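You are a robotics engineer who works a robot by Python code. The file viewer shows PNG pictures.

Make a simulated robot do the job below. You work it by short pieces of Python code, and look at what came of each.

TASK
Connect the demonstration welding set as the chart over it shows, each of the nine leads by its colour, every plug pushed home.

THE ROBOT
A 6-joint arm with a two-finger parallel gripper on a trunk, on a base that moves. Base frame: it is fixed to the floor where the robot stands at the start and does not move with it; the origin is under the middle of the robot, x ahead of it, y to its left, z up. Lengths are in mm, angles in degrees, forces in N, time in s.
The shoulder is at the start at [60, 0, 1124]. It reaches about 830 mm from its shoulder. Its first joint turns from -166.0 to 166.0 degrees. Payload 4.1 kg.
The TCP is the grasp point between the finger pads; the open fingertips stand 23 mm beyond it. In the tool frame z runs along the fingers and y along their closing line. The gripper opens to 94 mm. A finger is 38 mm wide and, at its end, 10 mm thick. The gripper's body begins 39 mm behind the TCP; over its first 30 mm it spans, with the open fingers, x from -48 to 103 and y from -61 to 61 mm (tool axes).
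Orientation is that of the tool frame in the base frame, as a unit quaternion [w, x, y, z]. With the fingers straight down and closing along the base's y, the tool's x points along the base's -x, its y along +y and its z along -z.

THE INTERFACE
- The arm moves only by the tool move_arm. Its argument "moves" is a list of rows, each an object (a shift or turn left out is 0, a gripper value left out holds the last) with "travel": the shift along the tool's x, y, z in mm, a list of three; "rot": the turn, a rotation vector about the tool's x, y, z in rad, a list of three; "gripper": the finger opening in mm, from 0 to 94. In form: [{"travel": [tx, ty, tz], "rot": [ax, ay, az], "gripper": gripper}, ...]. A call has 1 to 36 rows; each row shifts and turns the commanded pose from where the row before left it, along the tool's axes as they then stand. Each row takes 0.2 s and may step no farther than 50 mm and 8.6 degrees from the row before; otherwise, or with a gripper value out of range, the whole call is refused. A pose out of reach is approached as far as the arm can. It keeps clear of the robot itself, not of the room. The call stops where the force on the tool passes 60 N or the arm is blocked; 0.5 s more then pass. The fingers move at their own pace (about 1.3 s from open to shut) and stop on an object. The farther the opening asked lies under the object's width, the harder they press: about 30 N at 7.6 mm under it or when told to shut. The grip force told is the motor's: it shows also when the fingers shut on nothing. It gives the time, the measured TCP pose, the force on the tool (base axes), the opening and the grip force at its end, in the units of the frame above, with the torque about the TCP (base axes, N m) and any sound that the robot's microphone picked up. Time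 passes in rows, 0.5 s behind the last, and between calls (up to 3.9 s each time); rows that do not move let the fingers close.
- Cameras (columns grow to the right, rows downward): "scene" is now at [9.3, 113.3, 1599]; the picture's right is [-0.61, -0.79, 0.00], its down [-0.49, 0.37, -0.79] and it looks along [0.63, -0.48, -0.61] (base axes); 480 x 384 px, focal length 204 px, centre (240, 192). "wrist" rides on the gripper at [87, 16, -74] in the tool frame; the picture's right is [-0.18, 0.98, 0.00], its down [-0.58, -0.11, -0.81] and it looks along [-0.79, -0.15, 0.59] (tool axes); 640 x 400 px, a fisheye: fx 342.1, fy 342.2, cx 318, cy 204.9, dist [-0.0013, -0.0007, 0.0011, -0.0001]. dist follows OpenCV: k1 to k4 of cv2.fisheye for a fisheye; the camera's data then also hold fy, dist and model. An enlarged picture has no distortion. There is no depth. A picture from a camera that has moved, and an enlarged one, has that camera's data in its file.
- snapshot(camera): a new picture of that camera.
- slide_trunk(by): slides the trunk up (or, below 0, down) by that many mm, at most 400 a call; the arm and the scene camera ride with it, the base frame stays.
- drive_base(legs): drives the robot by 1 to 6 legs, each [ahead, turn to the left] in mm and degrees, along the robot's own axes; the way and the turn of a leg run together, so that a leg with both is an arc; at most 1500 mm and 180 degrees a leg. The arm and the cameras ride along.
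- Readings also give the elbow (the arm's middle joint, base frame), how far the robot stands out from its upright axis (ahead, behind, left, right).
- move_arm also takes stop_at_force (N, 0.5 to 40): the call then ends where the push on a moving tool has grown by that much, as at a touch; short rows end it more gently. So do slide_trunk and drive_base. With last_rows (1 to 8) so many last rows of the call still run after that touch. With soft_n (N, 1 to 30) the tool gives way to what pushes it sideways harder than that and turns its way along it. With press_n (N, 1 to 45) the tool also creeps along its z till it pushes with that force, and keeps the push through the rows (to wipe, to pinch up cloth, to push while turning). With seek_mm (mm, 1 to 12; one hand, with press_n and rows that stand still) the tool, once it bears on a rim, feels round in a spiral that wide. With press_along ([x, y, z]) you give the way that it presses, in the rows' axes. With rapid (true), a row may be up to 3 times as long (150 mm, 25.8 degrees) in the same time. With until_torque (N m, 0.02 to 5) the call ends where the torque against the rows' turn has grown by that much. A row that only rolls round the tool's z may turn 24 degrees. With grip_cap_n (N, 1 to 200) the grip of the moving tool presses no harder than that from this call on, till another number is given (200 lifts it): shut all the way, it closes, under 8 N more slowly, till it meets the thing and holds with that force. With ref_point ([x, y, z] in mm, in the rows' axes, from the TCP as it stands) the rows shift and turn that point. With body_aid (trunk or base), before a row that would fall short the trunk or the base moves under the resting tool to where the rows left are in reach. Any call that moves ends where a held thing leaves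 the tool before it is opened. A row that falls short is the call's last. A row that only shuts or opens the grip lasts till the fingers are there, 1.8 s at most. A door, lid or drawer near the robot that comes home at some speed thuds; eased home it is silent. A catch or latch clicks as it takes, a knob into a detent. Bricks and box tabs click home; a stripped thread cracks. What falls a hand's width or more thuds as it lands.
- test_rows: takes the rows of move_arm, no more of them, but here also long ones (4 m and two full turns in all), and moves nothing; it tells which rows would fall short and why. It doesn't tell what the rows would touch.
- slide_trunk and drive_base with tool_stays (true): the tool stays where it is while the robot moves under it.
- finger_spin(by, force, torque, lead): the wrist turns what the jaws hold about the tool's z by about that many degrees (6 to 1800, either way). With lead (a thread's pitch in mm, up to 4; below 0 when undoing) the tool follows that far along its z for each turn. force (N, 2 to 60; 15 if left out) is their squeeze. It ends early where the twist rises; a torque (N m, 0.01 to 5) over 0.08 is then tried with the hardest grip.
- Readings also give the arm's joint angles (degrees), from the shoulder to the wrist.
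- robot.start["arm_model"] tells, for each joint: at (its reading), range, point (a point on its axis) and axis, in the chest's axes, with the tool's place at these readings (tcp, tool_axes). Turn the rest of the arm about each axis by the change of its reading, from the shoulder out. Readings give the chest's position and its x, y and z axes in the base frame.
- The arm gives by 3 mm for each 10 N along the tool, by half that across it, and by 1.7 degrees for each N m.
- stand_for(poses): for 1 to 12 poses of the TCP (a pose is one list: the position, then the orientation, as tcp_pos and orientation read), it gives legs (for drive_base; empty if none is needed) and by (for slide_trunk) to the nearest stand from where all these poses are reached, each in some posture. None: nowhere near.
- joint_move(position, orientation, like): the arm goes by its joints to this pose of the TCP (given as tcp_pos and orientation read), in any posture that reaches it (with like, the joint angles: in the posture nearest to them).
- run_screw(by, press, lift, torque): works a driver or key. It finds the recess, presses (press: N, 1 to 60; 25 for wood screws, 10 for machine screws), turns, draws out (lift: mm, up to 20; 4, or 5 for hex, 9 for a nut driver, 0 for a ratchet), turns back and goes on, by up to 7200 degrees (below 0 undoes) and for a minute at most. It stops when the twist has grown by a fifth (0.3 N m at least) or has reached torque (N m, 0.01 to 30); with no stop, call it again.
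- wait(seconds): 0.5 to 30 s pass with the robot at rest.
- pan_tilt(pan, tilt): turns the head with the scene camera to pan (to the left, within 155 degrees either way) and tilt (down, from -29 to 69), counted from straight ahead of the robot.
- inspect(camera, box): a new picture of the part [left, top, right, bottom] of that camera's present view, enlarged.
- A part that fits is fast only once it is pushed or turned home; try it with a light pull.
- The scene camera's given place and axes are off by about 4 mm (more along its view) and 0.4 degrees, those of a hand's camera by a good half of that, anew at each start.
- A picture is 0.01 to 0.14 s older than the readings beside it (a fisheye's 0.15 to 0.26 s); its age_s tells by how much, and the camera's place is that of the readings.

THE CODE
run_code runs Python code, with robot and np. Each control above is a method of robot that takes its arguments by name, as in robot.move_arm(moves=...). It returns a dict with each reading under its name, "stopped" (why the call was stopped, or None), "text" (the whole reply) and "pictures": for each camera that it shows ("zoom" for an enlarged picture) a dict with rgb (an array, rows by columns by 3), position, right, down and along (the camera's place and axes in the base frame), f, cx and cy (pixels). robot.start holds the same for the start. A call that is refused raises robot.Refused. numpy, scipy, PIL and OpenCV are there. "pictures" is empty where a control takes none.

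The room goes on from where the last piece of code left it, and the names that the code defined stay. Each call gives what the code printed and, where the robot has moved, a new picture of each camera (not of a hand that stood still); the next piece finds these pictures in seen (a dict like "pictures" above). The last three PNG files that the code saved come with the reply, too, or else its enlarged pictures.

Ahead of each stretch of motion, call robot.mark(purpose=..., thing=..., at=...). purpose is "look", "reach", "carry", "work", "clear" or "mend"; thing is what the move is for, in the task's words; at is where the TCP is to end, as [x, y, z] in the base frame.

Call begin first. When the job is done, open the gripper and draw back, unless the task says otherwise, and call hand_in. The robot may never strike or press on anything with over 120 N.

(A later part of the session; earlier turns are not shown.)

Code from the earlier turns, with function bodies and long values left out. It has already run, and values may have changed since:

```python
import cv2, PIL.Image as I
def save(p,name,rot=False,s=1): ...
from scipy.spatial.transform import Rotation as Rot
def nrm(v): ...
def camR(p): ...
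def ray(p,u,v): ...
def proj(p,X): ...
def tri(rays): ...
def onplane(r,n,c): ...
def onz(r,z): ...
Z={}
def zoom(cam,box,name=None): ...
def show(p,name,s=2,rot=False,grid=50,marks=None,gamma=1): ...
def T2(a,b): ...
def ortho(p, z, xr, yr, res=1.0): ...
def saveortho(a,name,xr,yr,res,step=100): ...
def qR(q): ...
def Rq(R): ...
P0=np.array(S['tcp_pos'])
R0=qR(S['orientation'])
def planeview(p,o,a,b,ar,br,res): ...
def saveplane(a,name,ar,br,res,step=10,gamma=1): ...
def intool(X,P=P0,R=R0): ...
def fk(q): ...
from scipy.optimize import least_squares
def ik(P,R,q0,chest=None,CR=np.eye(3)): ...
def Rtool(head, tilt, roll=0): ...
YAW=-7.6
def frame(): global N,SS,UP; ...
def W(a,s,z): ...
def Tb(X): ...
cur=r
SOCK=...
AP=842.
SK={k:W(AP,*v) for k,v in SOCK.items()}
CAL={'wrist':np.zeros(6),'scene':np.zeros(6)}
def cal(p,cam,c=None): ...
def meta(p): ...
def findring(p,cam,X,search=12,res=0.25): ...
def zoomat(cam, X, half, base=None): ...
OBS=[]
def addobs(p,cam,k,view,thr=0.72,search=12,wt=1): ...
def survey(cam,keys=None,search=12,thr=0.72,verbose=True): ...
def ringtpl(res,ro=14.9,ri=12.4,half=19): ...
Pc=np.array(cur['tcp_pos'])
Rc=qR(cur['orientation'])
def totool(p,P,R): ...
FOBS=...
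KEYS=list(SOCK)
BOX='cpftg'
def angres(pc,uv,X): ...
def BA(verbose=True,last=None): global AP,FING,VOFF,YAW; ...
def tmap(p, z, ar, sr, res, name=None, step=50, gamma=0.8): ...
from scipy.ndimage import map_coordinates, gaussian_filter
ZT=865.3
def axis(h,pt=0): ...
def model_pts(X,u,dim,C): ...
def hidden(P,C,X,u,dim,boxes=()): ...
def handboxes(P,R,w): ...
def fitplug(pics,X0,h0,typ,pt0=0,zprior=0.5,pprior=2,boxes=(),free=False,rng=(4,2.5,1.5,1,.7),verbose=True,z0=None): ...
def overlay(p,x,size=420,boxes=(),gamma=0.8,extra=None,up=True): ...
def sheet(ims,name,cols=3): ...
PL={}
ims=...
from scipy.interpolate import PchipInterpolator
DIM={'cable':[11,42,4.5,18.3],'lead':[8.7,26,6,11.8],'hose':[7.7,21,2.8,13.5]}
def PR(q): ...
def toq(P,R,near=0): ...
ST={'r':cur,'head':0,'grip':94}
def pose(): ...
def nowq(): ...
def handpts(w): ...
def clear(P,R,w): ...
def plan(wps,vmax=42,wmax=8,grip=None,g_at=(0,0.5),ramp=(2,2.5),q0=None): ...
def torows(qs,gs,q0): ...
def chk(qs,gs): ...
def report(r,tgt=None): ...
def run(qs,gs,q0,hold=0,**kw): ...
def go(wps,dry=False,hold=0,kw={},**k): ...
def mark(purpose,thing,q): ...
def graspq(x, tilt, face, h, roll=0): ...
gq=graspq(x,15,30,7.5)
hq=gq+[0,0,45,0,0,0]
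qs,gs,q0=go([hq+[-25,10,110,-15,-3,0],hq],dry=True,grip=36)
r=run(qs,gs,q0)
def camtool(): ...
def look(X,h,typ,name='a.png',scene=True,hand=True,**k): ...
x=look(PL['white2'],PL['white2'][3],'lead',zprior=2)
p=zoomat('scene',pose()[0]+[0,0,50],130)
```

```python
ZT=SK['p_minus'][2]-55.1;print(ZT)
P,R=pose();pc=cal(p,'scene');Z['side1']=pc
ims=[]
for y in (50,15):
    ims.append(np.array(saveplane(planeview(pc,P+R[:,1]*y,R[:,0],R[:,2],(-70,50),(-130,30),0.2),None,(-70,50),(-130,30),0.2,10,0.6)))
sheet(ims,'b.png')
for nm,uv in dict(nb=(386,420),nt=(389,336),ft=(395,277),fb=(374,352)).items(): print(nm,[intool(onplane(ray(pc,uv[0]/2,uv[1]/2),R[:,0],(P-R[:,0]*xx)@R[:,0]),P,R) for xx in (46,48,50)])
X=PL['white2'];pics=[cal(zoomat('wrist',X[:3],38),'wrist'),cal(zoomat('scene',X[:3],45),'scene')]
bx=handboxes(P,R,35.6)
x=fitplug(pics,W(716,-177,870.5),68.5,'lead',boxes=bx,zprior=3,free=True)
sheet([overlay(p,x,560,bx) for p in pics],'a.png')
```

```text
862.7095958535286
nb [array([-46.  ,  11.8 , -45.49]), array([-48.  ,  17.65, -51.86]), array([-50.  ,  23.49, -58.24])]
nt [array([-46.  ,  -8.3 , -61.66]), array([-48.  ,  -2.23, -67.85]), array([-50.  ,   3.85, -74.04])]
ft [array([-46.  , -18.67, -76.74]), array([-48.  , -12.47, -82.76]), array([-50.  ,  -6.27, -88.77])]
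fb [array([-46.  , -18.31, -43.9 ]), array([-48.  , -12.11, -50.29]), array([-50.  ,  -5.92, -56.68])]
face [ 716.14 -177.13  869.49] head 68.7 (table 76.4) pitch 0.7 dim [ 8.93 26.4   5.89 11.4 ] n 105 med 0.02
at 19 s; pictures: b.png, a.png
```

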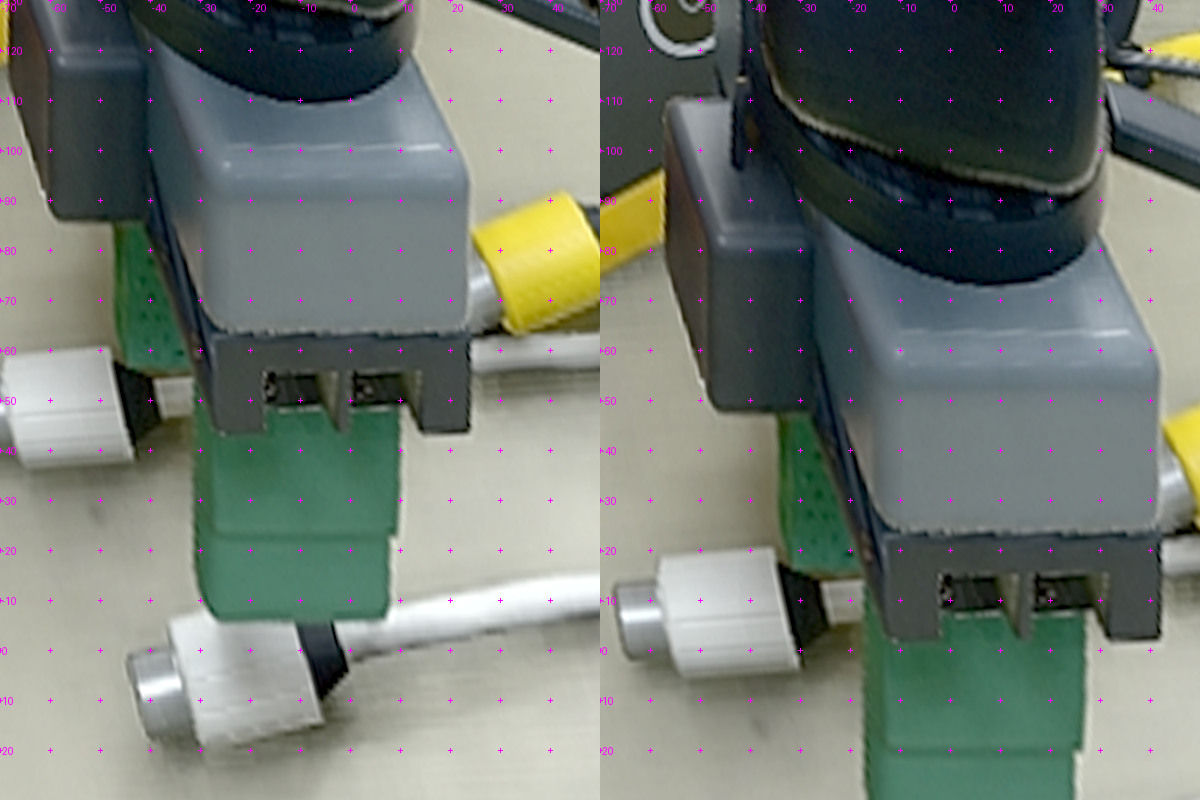

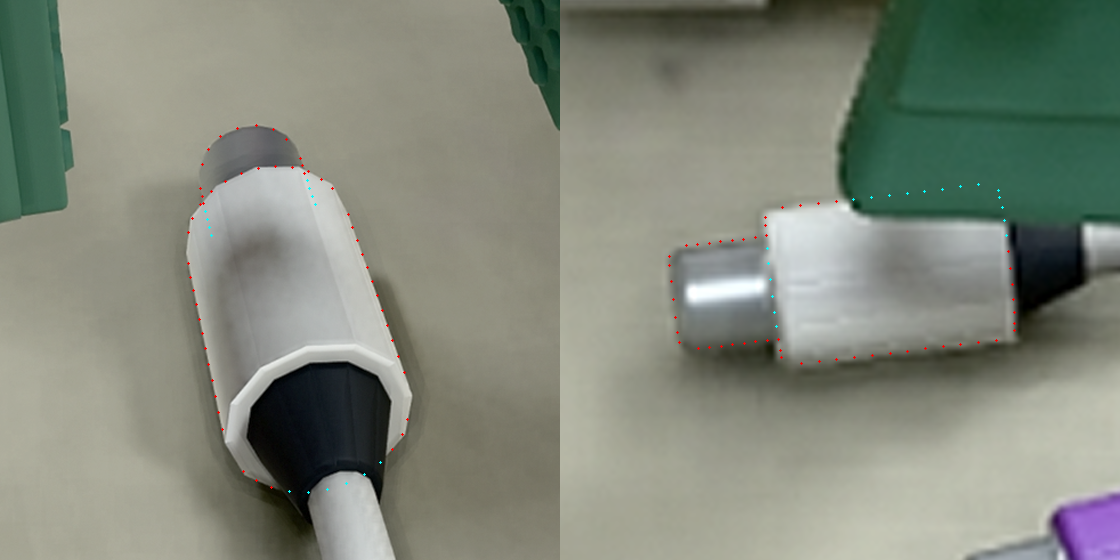

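```python
DIM['lead']=[8.85,26.3,5.9,11.5]
def handpts(w):
    h=w/2;p=[]
    for sx in(-1,1):
        for sy in(-1,1):
            p+=[(19*sx,sy*h,23),(19*sx,sy*(h+10),21),(19*sx,sy*(h+12),0),(19*sx,sy*(h+15),-35),(26*sx,55*sy,-39),(26*sx,55*sy,-88),(-48,15*sy,-49),(-48,15*sy,-82),(45*sx,0,-130),(0,45*sy,-130),(45*sx,0,-200),(0,50*sy,-200)]
    p+=[(103,0,-68),(103,36,-68),(80,0,-52),(80,36,-52)]
    return np.array(p,float)
def low(q=None):
    P,R=pose() if q is None else PR(q);return (P+handpts(ST['r']['width'])[[0,12,24,36]]@R.T)[:,2].min()
x0=x.copy();x0[2]=ZT+8.7
gq=graspq(x0,15,34.5,8.7)
q0=nowq();dz=q0[2]-gq[2];print(gq,dz)
hs=[dz-4,dz-9,dz-14,dz-19,dz-24,dz-29,dz-34,dz-38,3,1.8,.8,0,-.8,-1.6,-2.4,-3.2,-4]
qs=[np.r_[(q0+(gq-q0)*min(1,(i+1)/5))[:2],gq[2]+h,(q0+(gq-q0)*min(1,(i+1)/5))[3:]] for i,h in enumerate(hs)]
r=run(qs,[36]*len(qs),q0,stop_at_force=2.5)
print(low())
```

```text
[ 708.01 -210.66  889.84   76.38   15.      0.  ] 47.156548284874816
t 22.8 q [ 708.1 -210.1  885.8   76.5   15.    -0.1] err [ 0.1  0.6 -0.   0.1 -0.  -0.1] F(a,s,z) [-1.1  0.5  2. ] w 35.6 gf 0.6 
    joints allow a turn about the tool's z of: [280.0, -60.0]
858.640763040572
at 23 s; pictures: scene, wrist
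```

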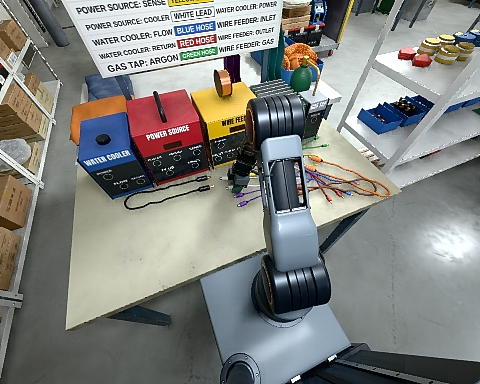

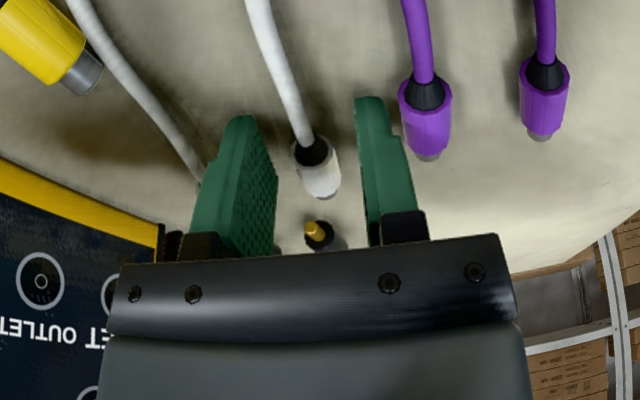

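```python
r=robot.wait(seconds=0.5);report(r);print(r['torque'])
print(camtool()[0])
survey('wrist');s=BA()
P,R=pose();bx=handboxes(P,R,35.6)
old=[cal(dict(p,**{k:v for k,v in {}.items()}),'wrist',np.zeros(6)) for p in pics[:1]]
pw=cal(zoomat('wrist',x[:3]-axis(x[3])*8,38),'wrist');psn=cal(zoomat('scene',x[:3],50),'scene')
x2=fitplug([pw,pics[0]],x[:3],x[3],'lead',boxes=(),zprior=5)
print('in tool',intool(x2[:3],P,R),R.T@axis(x2[3],x2[4]))
sheet([overlay(pw,x2,560,bx),overlay(psn,x2,560,bx,extra=P+handpts(35.6)[[0,1,12,13,24,25,36,37]]@R.T)],'a.png')
```

```text
t 23.3 q [ 708.1 -210.1  885.8   76.4   14.9   -0. ]  F(a,s,z) [-1.1  1.3  1.4] w 35.6 gf 0.5 
    mean force: [-0.85, 0.72, 1.75]
[-0.02, 0.07, 0.01]
[ 85.23  16.1  -74.92]
wrist {'f_outlet': (0.93, [0.8, 0.7])}
wrist [ 1.56 -0.17 -3.24  0.1   0.19  0.08] +- [0.28 0.41 0.74 0.07 0.08 0.08]
scene [ 2.34 -0.51  3.47  0.48 -0.25  0.25] +- [1.58 2.04 1.31 0.12 0.1  0.09]
yaw -7.66 AP 850.8 z [918.31 988.24] +- [0.11 0.63 0.64 0.66] fing [18.44  0.62 22.82] box [-0.05  0.04  0.05 -0.03 -0.01] rms 0.21 n 52
view offs max [0.18 0.4  0.17 0.05 0.04 0.06]
face [ 715.38 -179.53  871.67] head 67.6 (table 75.3) pitch -3.0   n 102 med 0.26
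in tool [-26.38   0.09  21.63] [-0.95 -0.02  0.31]
at 23 s; pictures: scene, wrist, a.png
```

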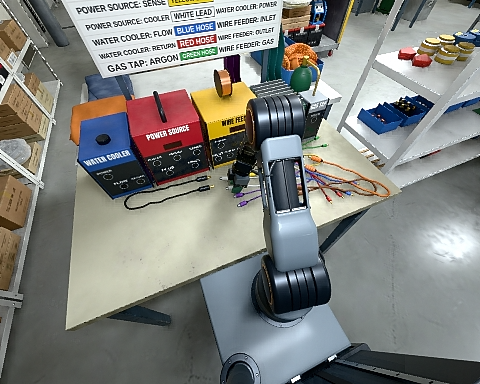

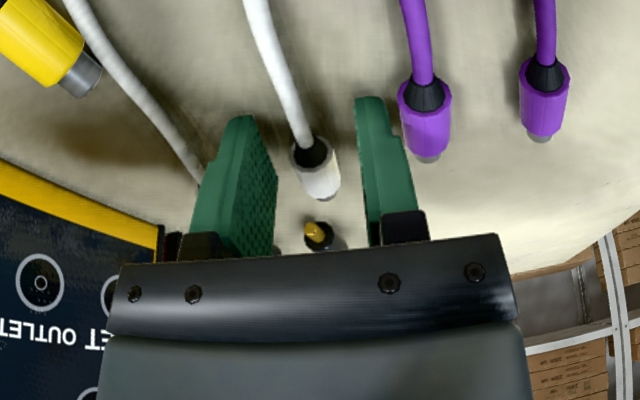

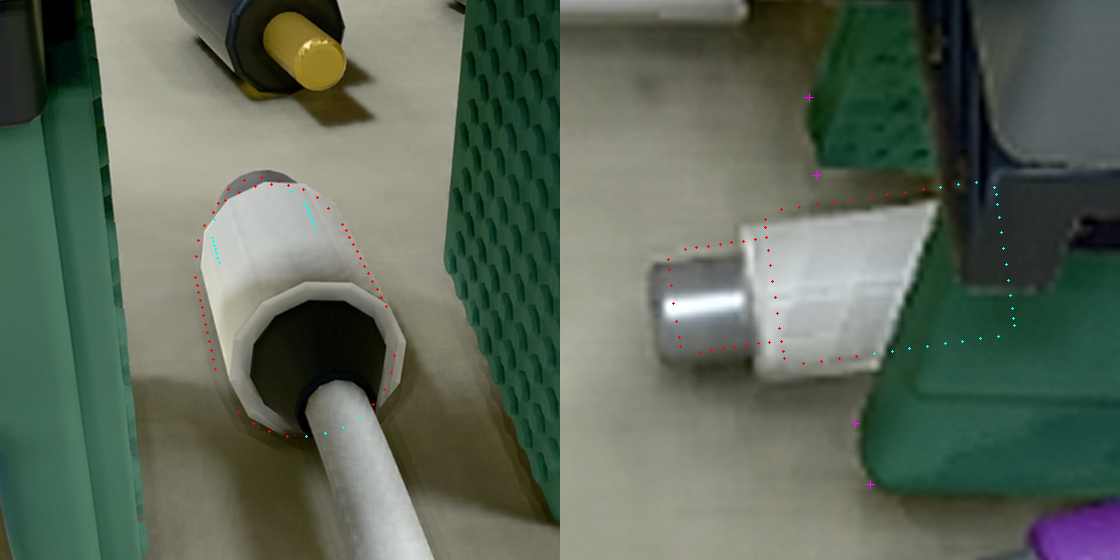

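```python
print(Z['s3']['position'],Z['side1']['position']-camR(Z['side1'])@CAL['scene'][:3],robot.snapshot(camera='scene')['pictures']['scene']['position'])
vs={}
for o in OBS: vs.setdefault(o['view'],o)
for v,o in vs.items(): print(v,o['cam'],o['p']['position'],np.round(np.array(o['p']['along'])*1000,1),VOFF[v])
print(r['joint angles'],r['chest position'],r['tcp_pos'])
p_,R_,_=fk(np.array(r['joint angles']));CRm=np.array(r['chest axes']).T
print(CRm@p_+r['chest position'])
# plug in this view alone, flat on the table
xa=fitplug([pw],W(716,-177,869.5),68.5,'lead',boxes=bx,zprior=30,pprior=.3,rng=(2,1.5,1,.7))
xb=fitplug([pics[0]],W(716,-177,869.5),68.5,'lead',zprior=30,pprior=.3,rng=(2,1.5,1,.7))
sheet([overlay(pw,xa,560,bx),overlay(pics[0],xb,560)],'a.png')
```

```text
[ 206.7  -54.1 1574.7] [ 206.76  -54.33 1574.96] [ 206.5  -54.2 1574.7]
-3 scene [   9.3  172.5 1571. ] [ 528.1   45.3 -848. ] [ 0.04 -0.05 -0.03  0.03  0.02  0.  ]
-1 wrist [ 262.7  250.1 1355. ] [ 793.1 -148.5 -590.7] [ 0.06 -0.12 -0.08  0.05 -0.02  0.06]
-2 scene [   9.3  113.3 1599. ] [ 626.3 -482.2 -612.6] [-0.    0.02  0.03 -0.01 -0.01 -0.01]
3 wrist [ 474.6   21.  1354.9] [ 764.3 -255.6 -592.1] [ 0.03  0.01  0.17 -0.03  0.04 -0.04]
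4 scene [ 206.7  -54.1 1574.7] [ 497.2 -285.3 -819.4] [-0.01  0.02 -0.01 -0.01 -0.01  0.  ]
5 wrist [ 620.1 -388.7  984.9] [ 470.   803.5 -365.4] [ 0.18  0.4  -0.01 -0.03  0.01 -0.02]
6 scene [ 206.7  -54.2 1574.7] [ 497.1 -285.3 -819.4] [-0.01  0.02  0.02 -0.01 -0.01  0.  ]
7 wrist [ 622.1 -391.2  936.3] [ 468.   803.5 -367.9] [-0.16 -0.26 -0.09  0.01 -0.02  0.02]
[11.4, 42.6, 0.0, 106.6, 27.9, 33.5, -111.9] [181.2, -190.8, 1124.1] [673.9, -302.3, 885.8]
[ 673.97 -301.57  887.71]
face [ 718.22 -173.68  869.4 ] head 67.2 (table 74.9) pitch 0.0   n 51 med 0.11
face [ 715.76 -177.97  870.45] head 68.6 (table 76.3) pitch -0.0   n 55 med 0.05
at 23 s; pictures: a.png
```

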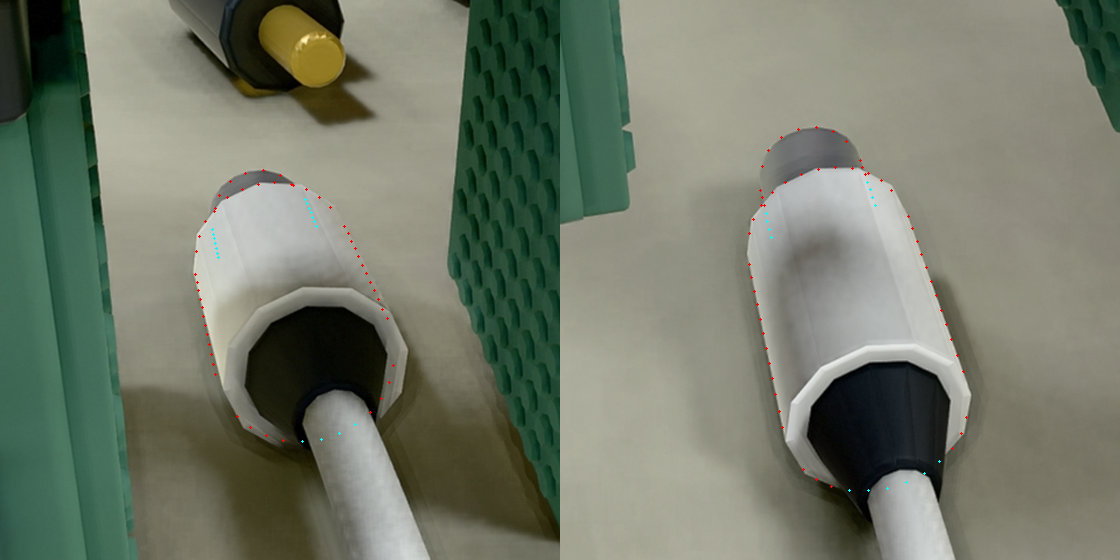

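```python
P3=W(707.4,-205.8,937.)+0; P3=Rot.from_euler('z',-7.73,degrees=True).apply([707.4,-205.8,937.]);R3=Rtool(76.6-7.73,15,-.1)
P4,R4=pose()
pn=cal(zoomat('scene',P4+[0,0,50],130),'scene')
po=Z['side1']
ar=(-40,40);br=(-105,-25)
A=planeview(po,P3+R3[:,1]*55,R3[:,0],R3[:,2],ar,br,0.2);B=planeview(pn,P4+R4[:,1]*55,R4[:,0],R4[:,2],ar,br,0.2)
sheet([np.array(saveplane(a,None,ar,br,0.2,10,.6)) for a in (A,B)],'a.png')
ga,gb=[cv2.cvtColor(a,cv2.COLOR_RGB2GRAY).astype(np.float32) for a in (A,B)]
c=cv2.matchTemplate(gb,ga[150:330,80:320],cv2.TM_CCOEFF_NORMED);j,i=np.unravel_index(c.argmax(),c.shape);print('shift in tool x,z',(i-80)*.2,(j-150)*.2,c.max())
d=np.array([2.0,2.4,2.6]);C=pn['position'];Q=P4+R4[:,1]*55+R4[:,2]*-50
Q2=onplane((C,nrm(Q+d-C)),R4[:,1],Q@R4[:,1]);print('expected if the camera place is true',R4.T@(Q2-Q))
```

```text
shift in tool x,z -0.2 -0.8 0.88615614
expected if the camera place is true [-4.02  0.   -3.02]
at 23 s; pictures: a.png
```

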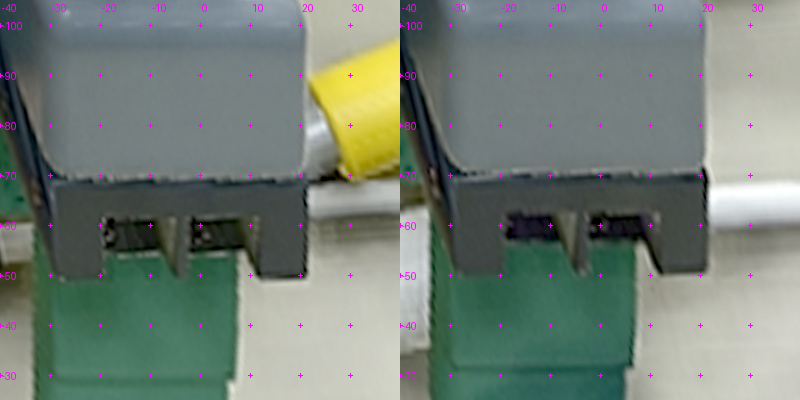

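```python
VP={-1:(P0,R0),3:(Pc,Rc),5:(P3,R3),7:(P4,R4)}
Rs=[];Cs=[]
for v,(P,R) in VP.items():
    t=totool(vs[v]['p'],P,R);Rs.append(camR(t));Cs.append(t['position'])
RCN=Rot.from_matrix(Rs).mean().as_matrix();CN=np.mean(Cs,0);print(CN,[np.degrees(Rot.from_matrix(RCN.T@a).as_rotvec()) for a in Rs])
def wset(p,P,R):
    q=dict(p);q['given']=p.get('given',(np.array(p['position']),camR(p)))
    q['position']=P+R@CN;q['right'],q['down'],q['along']=(R@RCN).T;return q
for o in OBS:
    if o['cam']=='wrist': o['p']=wset(o['p'],*VP[o['view']])
for o in FOBS: o['p']=wset(o['p'],np.zeros(3),np.eye(3))
import inspect as _i
src=_i.getsource(BA) if False else None
VS=np.array([.6,.6,.6,.07,.07,.07])
def BA(verbose=True):
    global YAW,AP,FING,VOFF
    obs=OBS
    views=sorted(set(o['view'] for o in obs));vi={v:i for i,v in enumerate(views)}
    n=len(obs)
    Rn=np.array([camR(o['p']) for o in obs]);On=np.array([o['p']['position'] for o in obs],float)
    Dc=np.array([camR(o['p']).T@ray(o['p'],*o['uv'])[1] for o in obs])
    E1=np.cross([0,1,0],Dc);E1/=np.linalg.norm(E1,axis=1)[:,None];E2=np.cross(Dc,E1)
    ci=np.array([0 if o['cam']=='wrist' else 1 for o in obs]);ki=np.array([KEYS.index(o['k']) for o in obs]);vv=np.array([vi[o['view']] for o in obs]);wt=np.array([o['wt'] for o in obs])
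    vsig=np.zeros((len(views),6))
    for o in obs: vsig[vi[o['view']]]=VS if o['cam']=='wrist' else [.3,.3,.3,.03,.03,.03]
    bi=np.array([BOX.index(k[0]) for k in KEYS]);s0=np.array([SOCK[k] for k in KEYS],float)
    top=s0[:,1]>960
    def unpack(x):
        return x[:12].reshape(2,6),x[12],x[13],x[14:16],x[16:19],x[19:24],x[24:60].reshape(18,2),x[60:].reshape(-1,6)
    def socks(yaw,ap,zz,db,ds):
        n_=np.array([np.cos(np.radians(yaw)),np.sin(np.radians(yaw)),0]);s_=np.array([-n_[1],n_[0],0])
        return (ap+db[bi])[:,None]*n_+(s0[:,0]+ds[:,0])[:,None]*s_+(np.where(top,zz[1],zz[0])+ds[:,1])[:,None]*UP
    FR=[(camR(o['p']),o['p']['position'],camR(o['p']).T@ray(o['p'],*o['uv'])[1],o) for o in FOBS]
    def f(x):
        c,yaw,ap,zz,fg,db,ds,dv=unpack(x)
        X=socks(yaw,ap,zz,db,ds)[ki]
        v=np.einsum('nij,ni->nj',Rn,X-On)-c[ci,:3]-dv[vv,:3]
        v=Rot.from_rotvec(-np.radians(c[ci,3:]+dv[vv,3:])).apply(v);d=np.linalg.norm(v,axis=1);v=v/d[:,None]
        sg=np.hypot(0.00015,0.08/d)/wt
        res=[(v*E1).sum(1)/sg,(v*E2).sum(1)/sg];Rw=Rot.from_rotvec(-np.radians(c[0,3:])).as_matrix()
        for R_,O_,D_,o in FR:
            v=Rw@(R_.T@(np.array([o['sx']*fg[0],o['sy']*(o['w']/2+fg[1]),fg[2]])-O_)-c[0,:3]);res.append((v-(v@D_)*D_)/0.3)
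        res+=[c[0,:3]/2.5,c[0,3:]/0.3,c[1,:3]/[4,4,8],c[1,3:]/0.4,(fg-[18.7,0.6,22.8])/[.4,.5,.4],db/0.3,ds[:,0]/15,ds[:,1]/0.1,(dv/vsig).ravel()]
        return np.concatenate(res)
    x0=np.r_[CAL['wrist'],CAL['scene'],YAW,AP,SK['p_minus'][2],SK['p_sense'][2],18.7,.6,22.8,np.zeros(5),np.array([[Tb(SK[k])[1]-SOCK[k][0],0] for k in KEYS]).ravel(),np.concatenate([VOFF.get(v,np.zeros(6)) for v in views])]
    s=least_squares(f,x0,loss='soft_l1',f_scale=2.5,x_scale='jac',max_nfev=25)
    c,yaw,ap,zz,fg,db,ds,dv=unpack(s.x)
    CAL['wrist'],CAL['scene']=c[0].copy(),c[1].copy();YAW,AP,FING=yaw,ap,fg;frame();VOFF={v:dv[i] for v,i in vi.items()}
    X=socks(yaw,ap,zz,db,ds)
    for i,k in enumerate(KEYS): SK[k]=X[i]
    if verbose:
        sd=np.sqrt(np.diag(np.linalg.inv(s.jac.T@s.jac)))
        print('wrist',c[0],'+-',sd[:6]);print('yaw %.2f AP %.1f'%(yaw,ap),'z',zz,'+-',sd[12:16],'fing',fg,'rms %.2f'%np.sqrt(np.mean(s.fun[:2*n]**2)),'n',n)
    return s
s=BA()
for v in VP:
    o=[o for o in OBS if o['view']==v][0]['p'];print(v,VOFF[v],'given-place offset',camR(o).T@(o['given'][0]-o['position']),np.degrees(Rot.from_matrix(camR(o).T@o['given'][1]).as_rotvec()))
def zoom(cam,box,name=None):
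    p=robot.inspect(camera=cam,box=[int(b) for b in box])['pictures']['zoom']
    if cam=='wrist': p=wset(p,*pose())
    if name: Z[name]=p
    return p
def snap(cam):
    p=robot.snapshot(camera=cam)['pictures'][cam]
    return wset(p,*pose()) if cam=='wrist' else p
pw=cal(zoomat('wrist',x[:3]-axis(x[3])*8,38),'wrist');psn=cal(zoomat('scene',x[:3],50),'scene')
p5=cal(wset(pics[0],P3,R3),'wrist')
bx=handboxes(P4,R4,35.6)
x2=fitplug([pw,p5,psn],W(716,-177,869.5),68.5,'lead',zprior=30,rng=(2,1.5,1,.7),free=True)
print('in tool',intool(x2[:3],P4,R4))
sheet([overlay(p,x2,400) for p in (pw,p5,psn)],'a.png')
```

```text
[ 86.5   16.68 -73.63] [array([-0.05, -0.06, -0.12]), array([ 0.03, -0.13, -0.05]), array([-0.01,  0.02,  0.09]), array([0.03, 0.18, 0.08])]
wrist [ 1.76 -1.58 -3.58  0.02  0.08 -0.02] +- [0.27 0.42 0.72 0.08 0.08 0.07]
yaw -7.60 AP 851.6 z [917.5 987.6] +- [0.09 0.67 0.74 0.72] fing [18.49  0.62 22.78] rms 0.24 n 52
-1 [ 0.27  0.14 -0.31  0.    0.01  0.02] given-place offset [-0.35  0.17 -0.17] [-0.05 -0.06 -0.12]
3 [ 0.04 -0.41  0.52  0.02  0.01 -0.02] given-place offset [ 0.22 -1.14 -0.24] [ 0.03 -0.13 -0.05]
5 [ 0.11 -0.37 -0.05  0.    0.01  0.03] given-place offset [ 0.47 -0.86  0.07] [-0.01  0.02  0.09]
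7 [-0.04  0.69 -0.24 -0.02 -0.01 -0.02] given-place offset [-0.34  1.84  0.33] [0.03 0.18 0.08]
face [ 717.13 -177.29  867.87] head 68.0 (table 75.6) pitch -0.7 dim [ 8.99 24.21  6.1  11.42] n 157 med 0.13
in tool [-28.64  -1.08  26.17]
at 23 s; pictures: a.png
```

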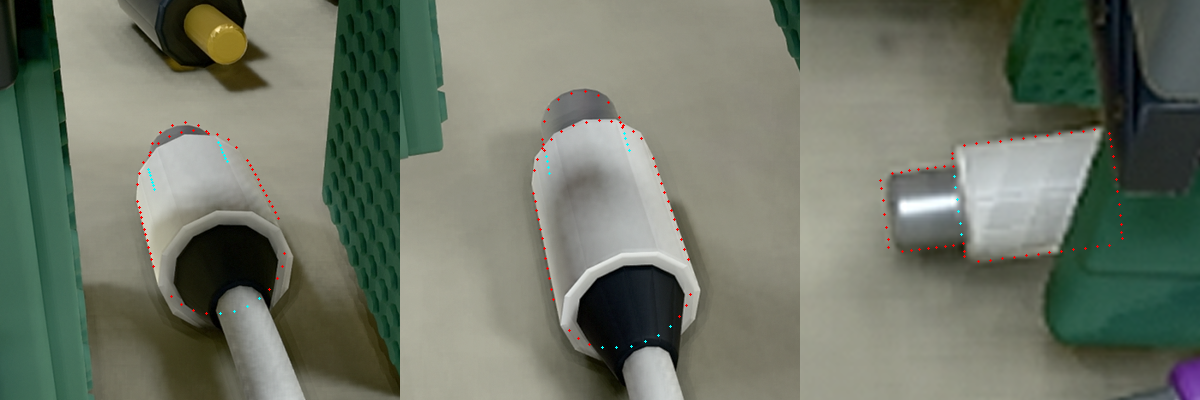

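```python
ZT=860.3
def grip(g,**kw):
    r=robot.move_arm(moves=[dict(gripper=g)],**kw);ST['grip']=g;report(r);return r
r=grip(0)
P,R=pose();print(r['torque'])
p=cal(zoom('wrist',[270,110,370,220]),'wrist');show(p,'a.png',1.4,rot=True)
```

```text
t 24.2 q [ 708.  -210.5  885.8   76.4   14.9   -0. ]  F(a,s,z) [ 0.9 -0.4  0.6] w 16.3 gf 29.8 
    mean force: [-0.2, -0.06, 0.34]
    joints allow a turn about the tool's z of: [280.0, -60.0]
[-0.01, 0.03, 0.01]
at 24 s; pictures: scene, wrist, a.png
```

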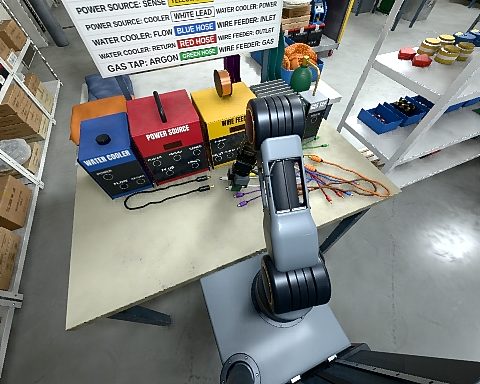

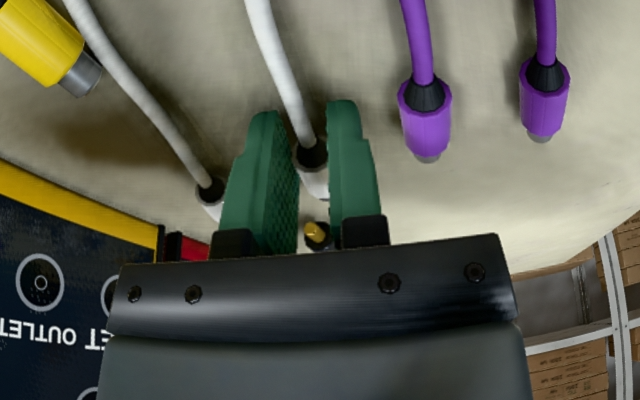

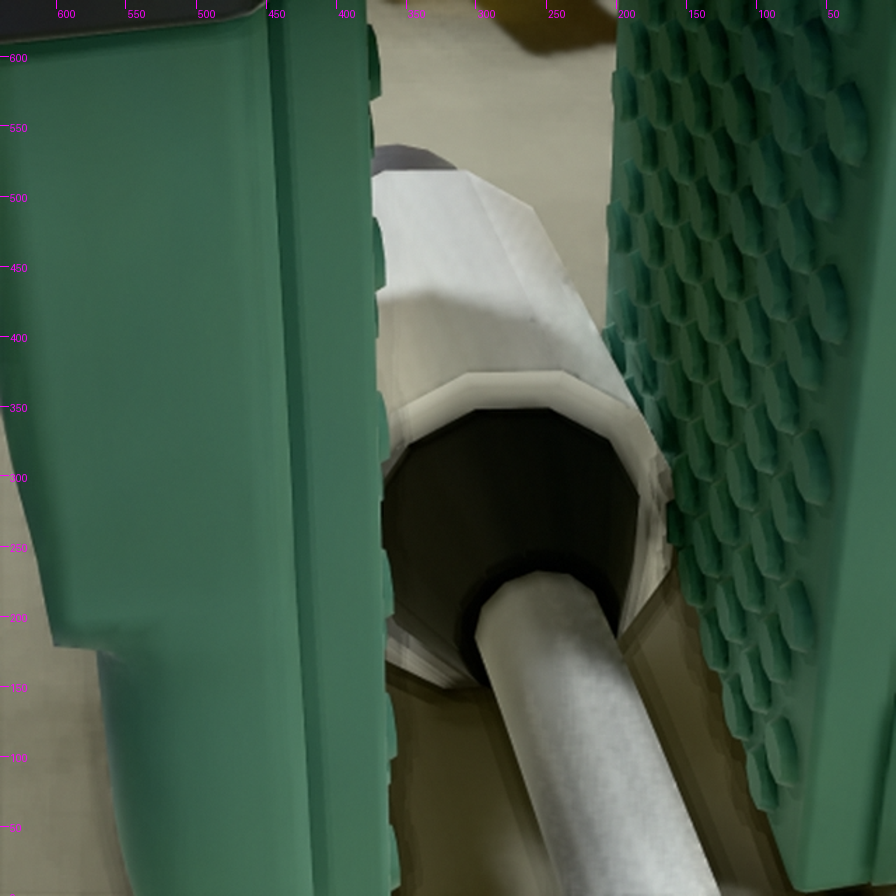

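```python
def model_pts(X,u,dim,C):
    R,L,r,l=dim;out=[]
    e=(C-X)-((C-X)@u)*u;rho=np.linalg.norm(e);e=e/rho;t=np.cross(u,e)
    for rad,f0,f1,n,tag in ((R,-L+2,-2,12,'b'),(r,1.5,l-1.5,7,'p')):
        ca=min(rad/rho,.99);sa=np.sqrt(1-ca*ca)
        for sg in(1,-1):
            for f in np.linspace(f0,f1,n): out.append((X+f*u+rad*(ca*e+sg*sa*t),u,tag))
    front=(C-X)@u>0; rear=(C-(X-L*u))@u<0
    for rad,f,vis,n,tag,sp in ((R-.1,-.4,front,15,'f',70),(R-.3,-L,rear,12,'r',70),(r-.3,l-.3,front,9,'t',60)):
        phs=np.radians(np.linspace(-sp,sp,n))
        if vis: phs=phs+np.pi
        for ph in phs: out.append((X+f*u+rad*(np.cos(ph)*e+np.sin(ph)*t),-np.sin(ph)*e+np.cos(ph)*t,tag))
    for ph in np.radians(np.linspace(-100,100,21)): out.append((X-L*u+R*CONE*(np.cos(ph)*e+np.sin(ph)*t),-np.sin(ph)*e+np.cos(ph)*t,'c' if rear and -(C-X+L*u)@u>0.3*rho else 'x'))
    return np.array([o[0] for o in out]),np.array([o[1] for o in out]),np.array([o[2] for o in out])
CONE=0.8
def hidden(P,C,X,u,dim,boxes=()):
    R,L,r,l=dim;ts=np.arange(1.2,90,0.7)
    d=C-P;d/=np.linalg.norm(d,axis=1)[:,None]
    Q=P[:,None]+d[:,None]*ts[None,:,None]
    f=(Q-X)@u;rr=np.linalg.norm(Q-X-f[...,None]*u,axis=2)
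    h=((f<-.5)&(f>-L+.5)&(rr<R-.3))|((f>0)&(f<l-.5)&(rr<r-.7))|((f<-L)&(f>-L-9)&(rr<R*.72+(f+L)*.35))|((f<-L)&(f>-L-40)&(rr<4))
    for (Pt,Rt,lo,hi) in boxes:
        q=(Q-Pt)@Rt;h|=np.all((q>lo)&(q<hi),axis=2)
    return h.any(1)
def fitplug(pics,X0,h0,typ,pt0=0,zprior=0.5,pprior=2,boxes=(),free=False,rng=(4,2.5,1.5,1,.7),verbose=True,z0=None,prior=None,skip='x'):
    dim0=np.array(DIM[typ],float);X0=np.array(X0[:3],float);x=np.r_[X0,h0,pt0,dim0];z0=ZT+dim0[0]*.98 if z0 is None else z0
    labs=[]
    for p in pics:
        lab=cv2.cvtColor(p['rgb'],cv2.COLOR_RGB2LAB).astype(np.float32);lab[...,0]*=0.5
        pxmm=p['f']/np.linalg.norm(X0-p['position'])
        labs.append((gaussian_filter(lab,(max(1,pxmm*.12),max(1,pxmm*.12),0)),pxmm))
    for rg in rng:
        M=[]
        for p,(lab,pxmm) in zip(pics,labs):
            u=axis(x[3],x[4]);P,Tn,tag=model_pts(x[:3],u,x[5:],p['position'])
            ok=~hidden(P,p['position'],x[:3],u,x[5:],boxes)&~np.isin(tag,list(skip))
            uv=proj(p,P);tn=proj(p,P+Tn*.1)-uv;tn/=np.linalg.norm(tn,axis=1)[:,None];nn=np.c_[-tn[:,1],tn[:,0]]
            ds=np.arange(-rg,rg+.01,0.05)*pxmm;H,Wd=lab.shape[:2]
            ok&=(uv[:,0]>3)&(uv[:,0]<Wd-3)&(uv[:,1]>3)&(uv[:,1]<H-3)
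            S_=[]
            for o in(-.4,0,.4):
                Q=uv[:,None]+nn[:,None]*ds[None,:,None]+tn[:,None]*o*pxmm
                S_.append(np.stack([map_coordinates(lab[...,c],[Q[...,1]-.5,Q[...,0]-.5],order=1,mode='nearest') for c in range(3)],-1))
            G=np.linalg.norm(np.gradient(np.mean(S_,0),axis=1),axis=2)/0.05
            j=np.argmax(G*np.exp(-.5*(ds/pxmm/(rg*.9))**2),1);g=G[np.arange(len(j)),j]
            ok&=g>6
            M.append((p,ok,uv+nn*ds[j][:,None],nn,pxmm,np.minimum(g/25,1)**.5*min(1,(pxmm/4)**.5)))
        nm=sum(m[1].sum() for m in M)
        def f(y):
            res=[]
            for p,ok,tg,nn,pxmm,w_ in M:
                P,_,_=model_pts(y[:3],axis(y[3],y[4]),y[5:],p['position'])
                e=(((proj(p,P)-tg)*nn).sum(1)/pxmm*w_/0.3)[ok];res.append(np.sign(e)*np.sqrt(2*(np.sqrt(1+e*e)-1)))
            res.append([(y[2]-z0)/zprior*2,(y[4]-pt0)/pprior*2]);res.append((y[5:]-dim0)/(3 if free else .01));res.append((y[:3]-X0)/30)
            if prior: res.append(prior(y))
            return np.concatenate(res)
        s=least_squares(f,x);x=s.x
    global FQ;FQ=(int(nm),float(np.median(np.abs(s.fun[:nm]))*.3) if nm else 9)
    if verbose: print('face',Tb(x[:3]),'head(table) %.1f pitch %.1f'%(x[3]-YAW,x[4]),x[5:] if free else '','n %d med %.2f'%FQ)
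    return x
def overlay(p,x,size=420,boxes=(),gamma=0.8,extra=None,up=True,span=None):
    u=axis(x[3],x[4]);P,_,tag=model_pts(x[:3],u,x[5:],p['position']);P=P[tag!='x'];ok=~hidden(P,p['position'],x[:3],u,x[5:],boxes)
    c=proj(p,x[:3]+u*(x[8]-x[6])/2);hp=p['f']/np.linalg.norm(x[:3]-p['position'])*(span or x[6]+x[8]+26)/2
    sc_=size/(2*hp);Mx=np.array([[sc_,0,size/2-sc_*(c[0]-.5)-.5],[0,sc_,size/2-sc_*(c[1]-.5)-.5]])
    a=cv2.warpAffine((255*(p['rgb']/255.)**gamma).astype(np.uint8),Mx,(size,size),flags=cv2.INTER_CUBIC)
    for q,o in zip((proj(p,P)-c)*sc_+size/2,ok): cv2.circle(a,(int(q[0]),int(q[1])),1,(255,0,0) if o else (0,255,255),-1)
    if extra is not None:
        for q in (proj(p,np.atleast_2d(extra))-c)*sc_+size/2: cv2.drawMarker(a,(int(q[0]),int(q[1])),(255,0,255),cv2.MARKER_CROSS,9)
    return np.ascontiguousarray(a[::-1,::-1]) if (up and p['down'][2]>0) else a
HOLD={}
def Gframe(tilt): return Rtool(0,tilt,0)   # tool axes in the grasp frame (x along the plug, z up)
def inhand(typ=None,f0=None,v0=None,tilt=None,pt0=None,name='a.png',rng=(2,1.2,.8,.5),fsig=1.0,scene=False,ims_only=False,**k):
    H=HOLD;typ=typ or H['typ'];tilt=H['tilt'] if tilt is None else tilt
    f0=H['f'] if f0 is None else f0;v0=H['v'] if v0 is None else v0;pt0=H.get('pt',0) if pt0 is None else pt0
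    RG_=Gframe(tilt);P,R=pose();Xw=P+R@RG_.T@np.array([f0-DIM[typ][1]*.45,0,v0])
    pz=zoomat('wrist',Xw,DIM[typ][0]*1.5+9,snap('wrist'));p=cal(wset(pz,np.zeros(3),RG_),'wrist');pics=[p]
    if scene:
        q=cal(zoomat('scene',Xw,45),'scene');M=RG_@R.T;q['position']=M@(q['position']-P)
        for kk in('right','down','along'): q[kk]=M@q[kk]
    bx=handboxes(np.zeros(3),RG_,ST['r']['width']+.6)
    x=fitplug(pics,[f0,0,v0],0,typ,pt0=pt0,z0=v0,zprior=3,pprior=8,boxes=bx,rng=rng,verbose=False,prior=lambda y:[y[1]/.3,y[3]/.4,(y[0]-DIM[typ][1]*0-f0)/fsig*2],**k)
    H.update(typ=typ,tilt=tilt,f=x[0],v=x[2],pt=x[4],y=x[1],yaw=x[3]);H['x']=x
    print('in hand: face f %.2f y %.2f v %.2f yaw %.1f pitch %.1f'%(x[0],x[1],x[2],x[3],x[4]),'n %d med %.2f'%FQ)
    ims=[overlay(p,x,600,bx,span=DIM[typ][0]*3+DIM[typ][1]*.75)]+([overlay(q,x,600,bx)] if scene else [])
    if ims_only: return ims
    sheet(ims,name)
inhand('lead',34.5,-17.7,15,0,scene=True,fsig=10)
```

```text
in hand: face f 33.82 y 0.14 v -18.28 yaw -0.0 pitch 0.7 n 28 med 0.05
at 24 s; pictures: a.png
```

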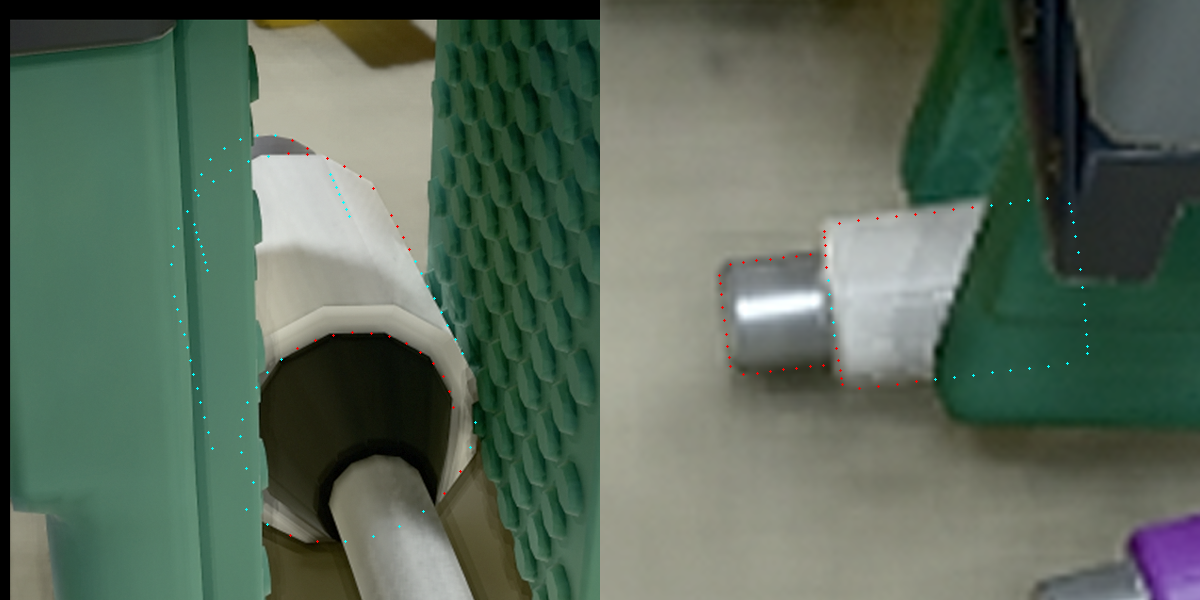

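```python
ZT=859.7
q=nowq();pk=np.array([548,15,ZT+27.1+1.5,108,15,0])
mark('carry','white lead plug, laid aside until the lower sockets are filled',pk)
r=go([q+[-8,8,50,2,0,0],[575,-45,q[2]+55,102,15,0],pk],vmax=34)
inhand(scene=True)
```

```text
rows 13 min panel gap 86.9 table gap 1.5 ik err 0.0 
 j min [ -25.   22.    0.  107.   25.   21. -127.] max [  11.   41.    0.  133.   46.   37. -109.] end [ -25.   32.    0.  131.   46.   21. -127.]
t 27.3 q [546.6  13.4 888.8 108.2  15.   -0.4] err [-1.4 -1.6  0.5  0.2 -0.  -0.4] F(a,s,z) [0.5 0.8 0.8] w 16.3 gf 29.9 
    joints allow a turn about the tool's z of: [300.0, -40.0]
in hand: face f 33.82 y 0.14 v -18.20 yaw -0.1 pitch 0.8 n 28 med 0.05
at 27 s; pictures: scene, wrist, a.png
```

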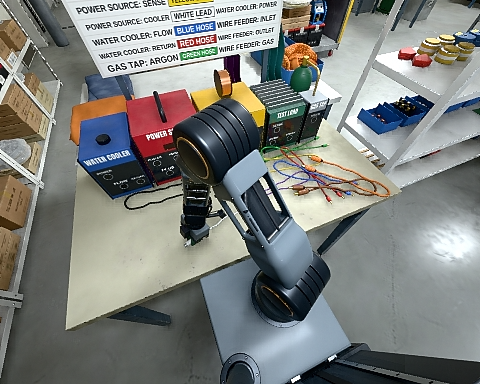

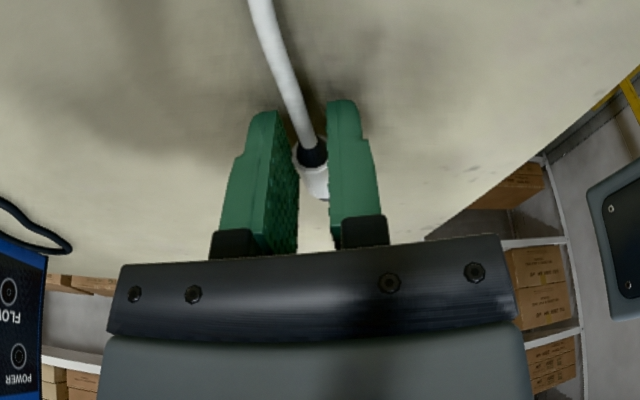

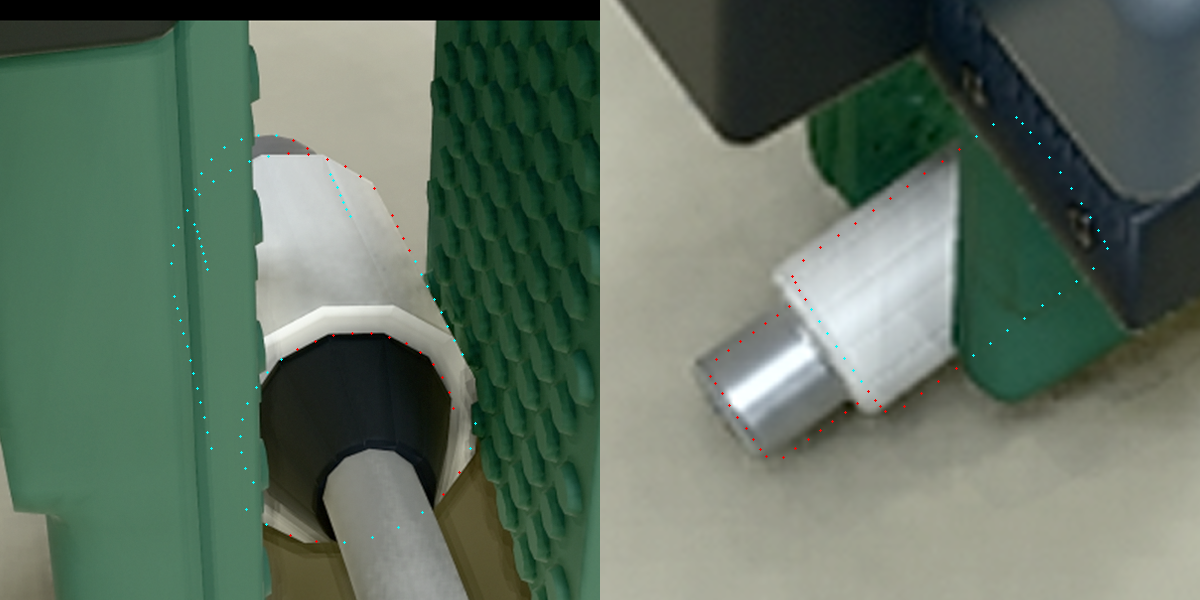

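```python
def px(a,s,h,typ): return np.r_[W(a,s,ZT+DIM[typ][0]*.98),h+YAW,0,DIM[typ]]
q=nowq()
x=px(774.5,-170.5,67,'lead');gq=graspq(x,15,28,8);hq=gq+[0,0,40,0,0,0]
mark('clear','white lead plug',q+[0,0,45,0,0,0])
r=run([q+[0,0,-1.5,0,0,0]]*2+[q+[0,0,-1.5,0,0,0]],[36,36,36],q)
mark('reach','other white lead plug',gq)
r=go([q+[3,-5,50,-2,0,0],hq+[-30,10,18,8,0,0],hq])
x=look(x,x[3],'lead')
```

```text
t 27.9 q [547.1  15.4 888.7 108.2  15.   -0.4] err [0.4 2.  1.4 0.  0.  0. ] F(a,s,z) [-0.7  0.2 -0.7] w 36.4 gf 0.0 
    mean force: [-0.01, 0.12, -0.4]
    joints allow a turn about the tool's z of: [300.0, -40.0]
rows 11 min panel gap 31.6 table gap 13.8 ik err 0.0 
 j min [ -25.   22.    0.   96.   23.   22. -124.] max [  8.  43.   0. 133.  43.  41. -93.] end [  8.  43.   0.  96.  23.  39. -93.]
t 30.5 q [ 763.7 -195.6  924.6   67.1   14.9    0.4] err [ 0.1  0.7 -2.9  0.1 -0.1  0.4] F(a,s,z) [-0.1 -0.1  0.5] w 36.4 gf 0.0 
    joints allow a turn about the tool's z of: [260.0, -80.0]
face [ 782.62 -169.69  868.37] head(table) 53.8 pitch -0.0  n 20 med 0.08
at 30 s; pictures: scene, wrist, a.png
```

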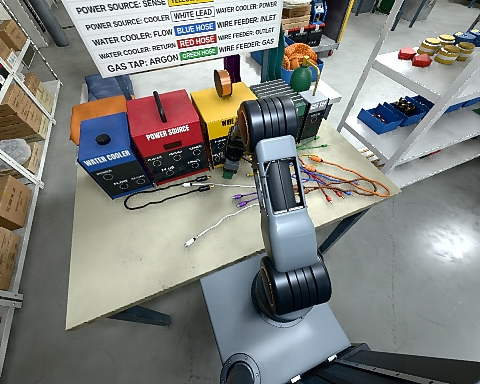

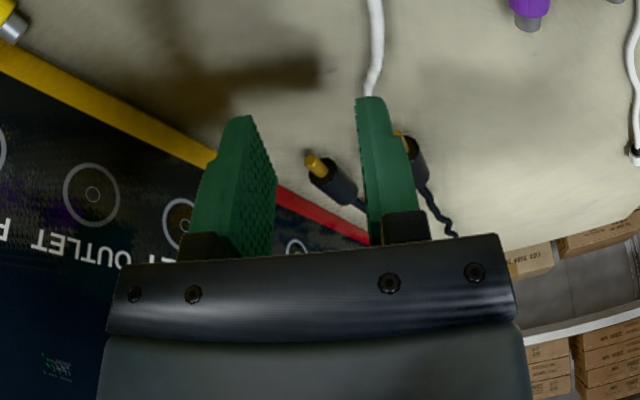

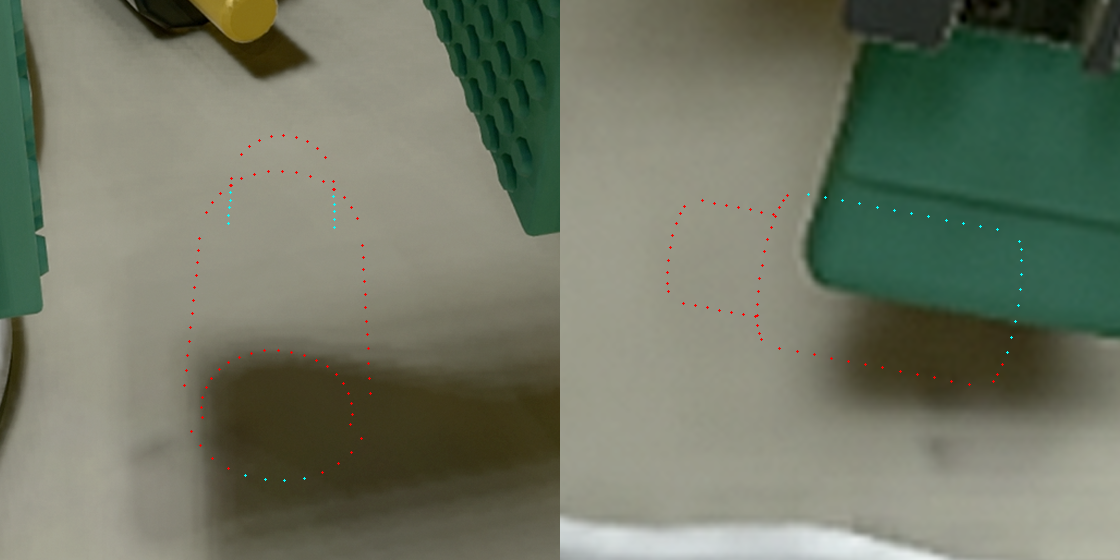

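```python
def smap(ar,sr,name='a.png',res=None,z=None,cam='scene',step=50):
    z=ZT+8 if z is None else z
    b=cal(snap(cam),cam);C=np.array([W(a,s,z) for a in np.linspace(*ar,5) for s in np.linspace(*sr,5)]);uv=proj(b,C);H,Wd=b['rgb'].shape[:2]
    box=[max(0,uv[:,0].min()-2),max(0,uv[:,1].min()-2),min(Wd,uv[:,0].max()+2),min(H,uv[:,1].max()+2)]
    p=cal(zoom(cam,box),cam);res=res or max((sr[1]-sr[0])/1150,(ar[1]-ar[0])/850)
    return tmap(p,z,ar,sr,res,name,step),p
_=smap((500,860),(-330,130),'a.png');_=smap((420,860),(-800,-330),'b.png')
```

```text
at 30 s; pictures: a.png, b.png
```

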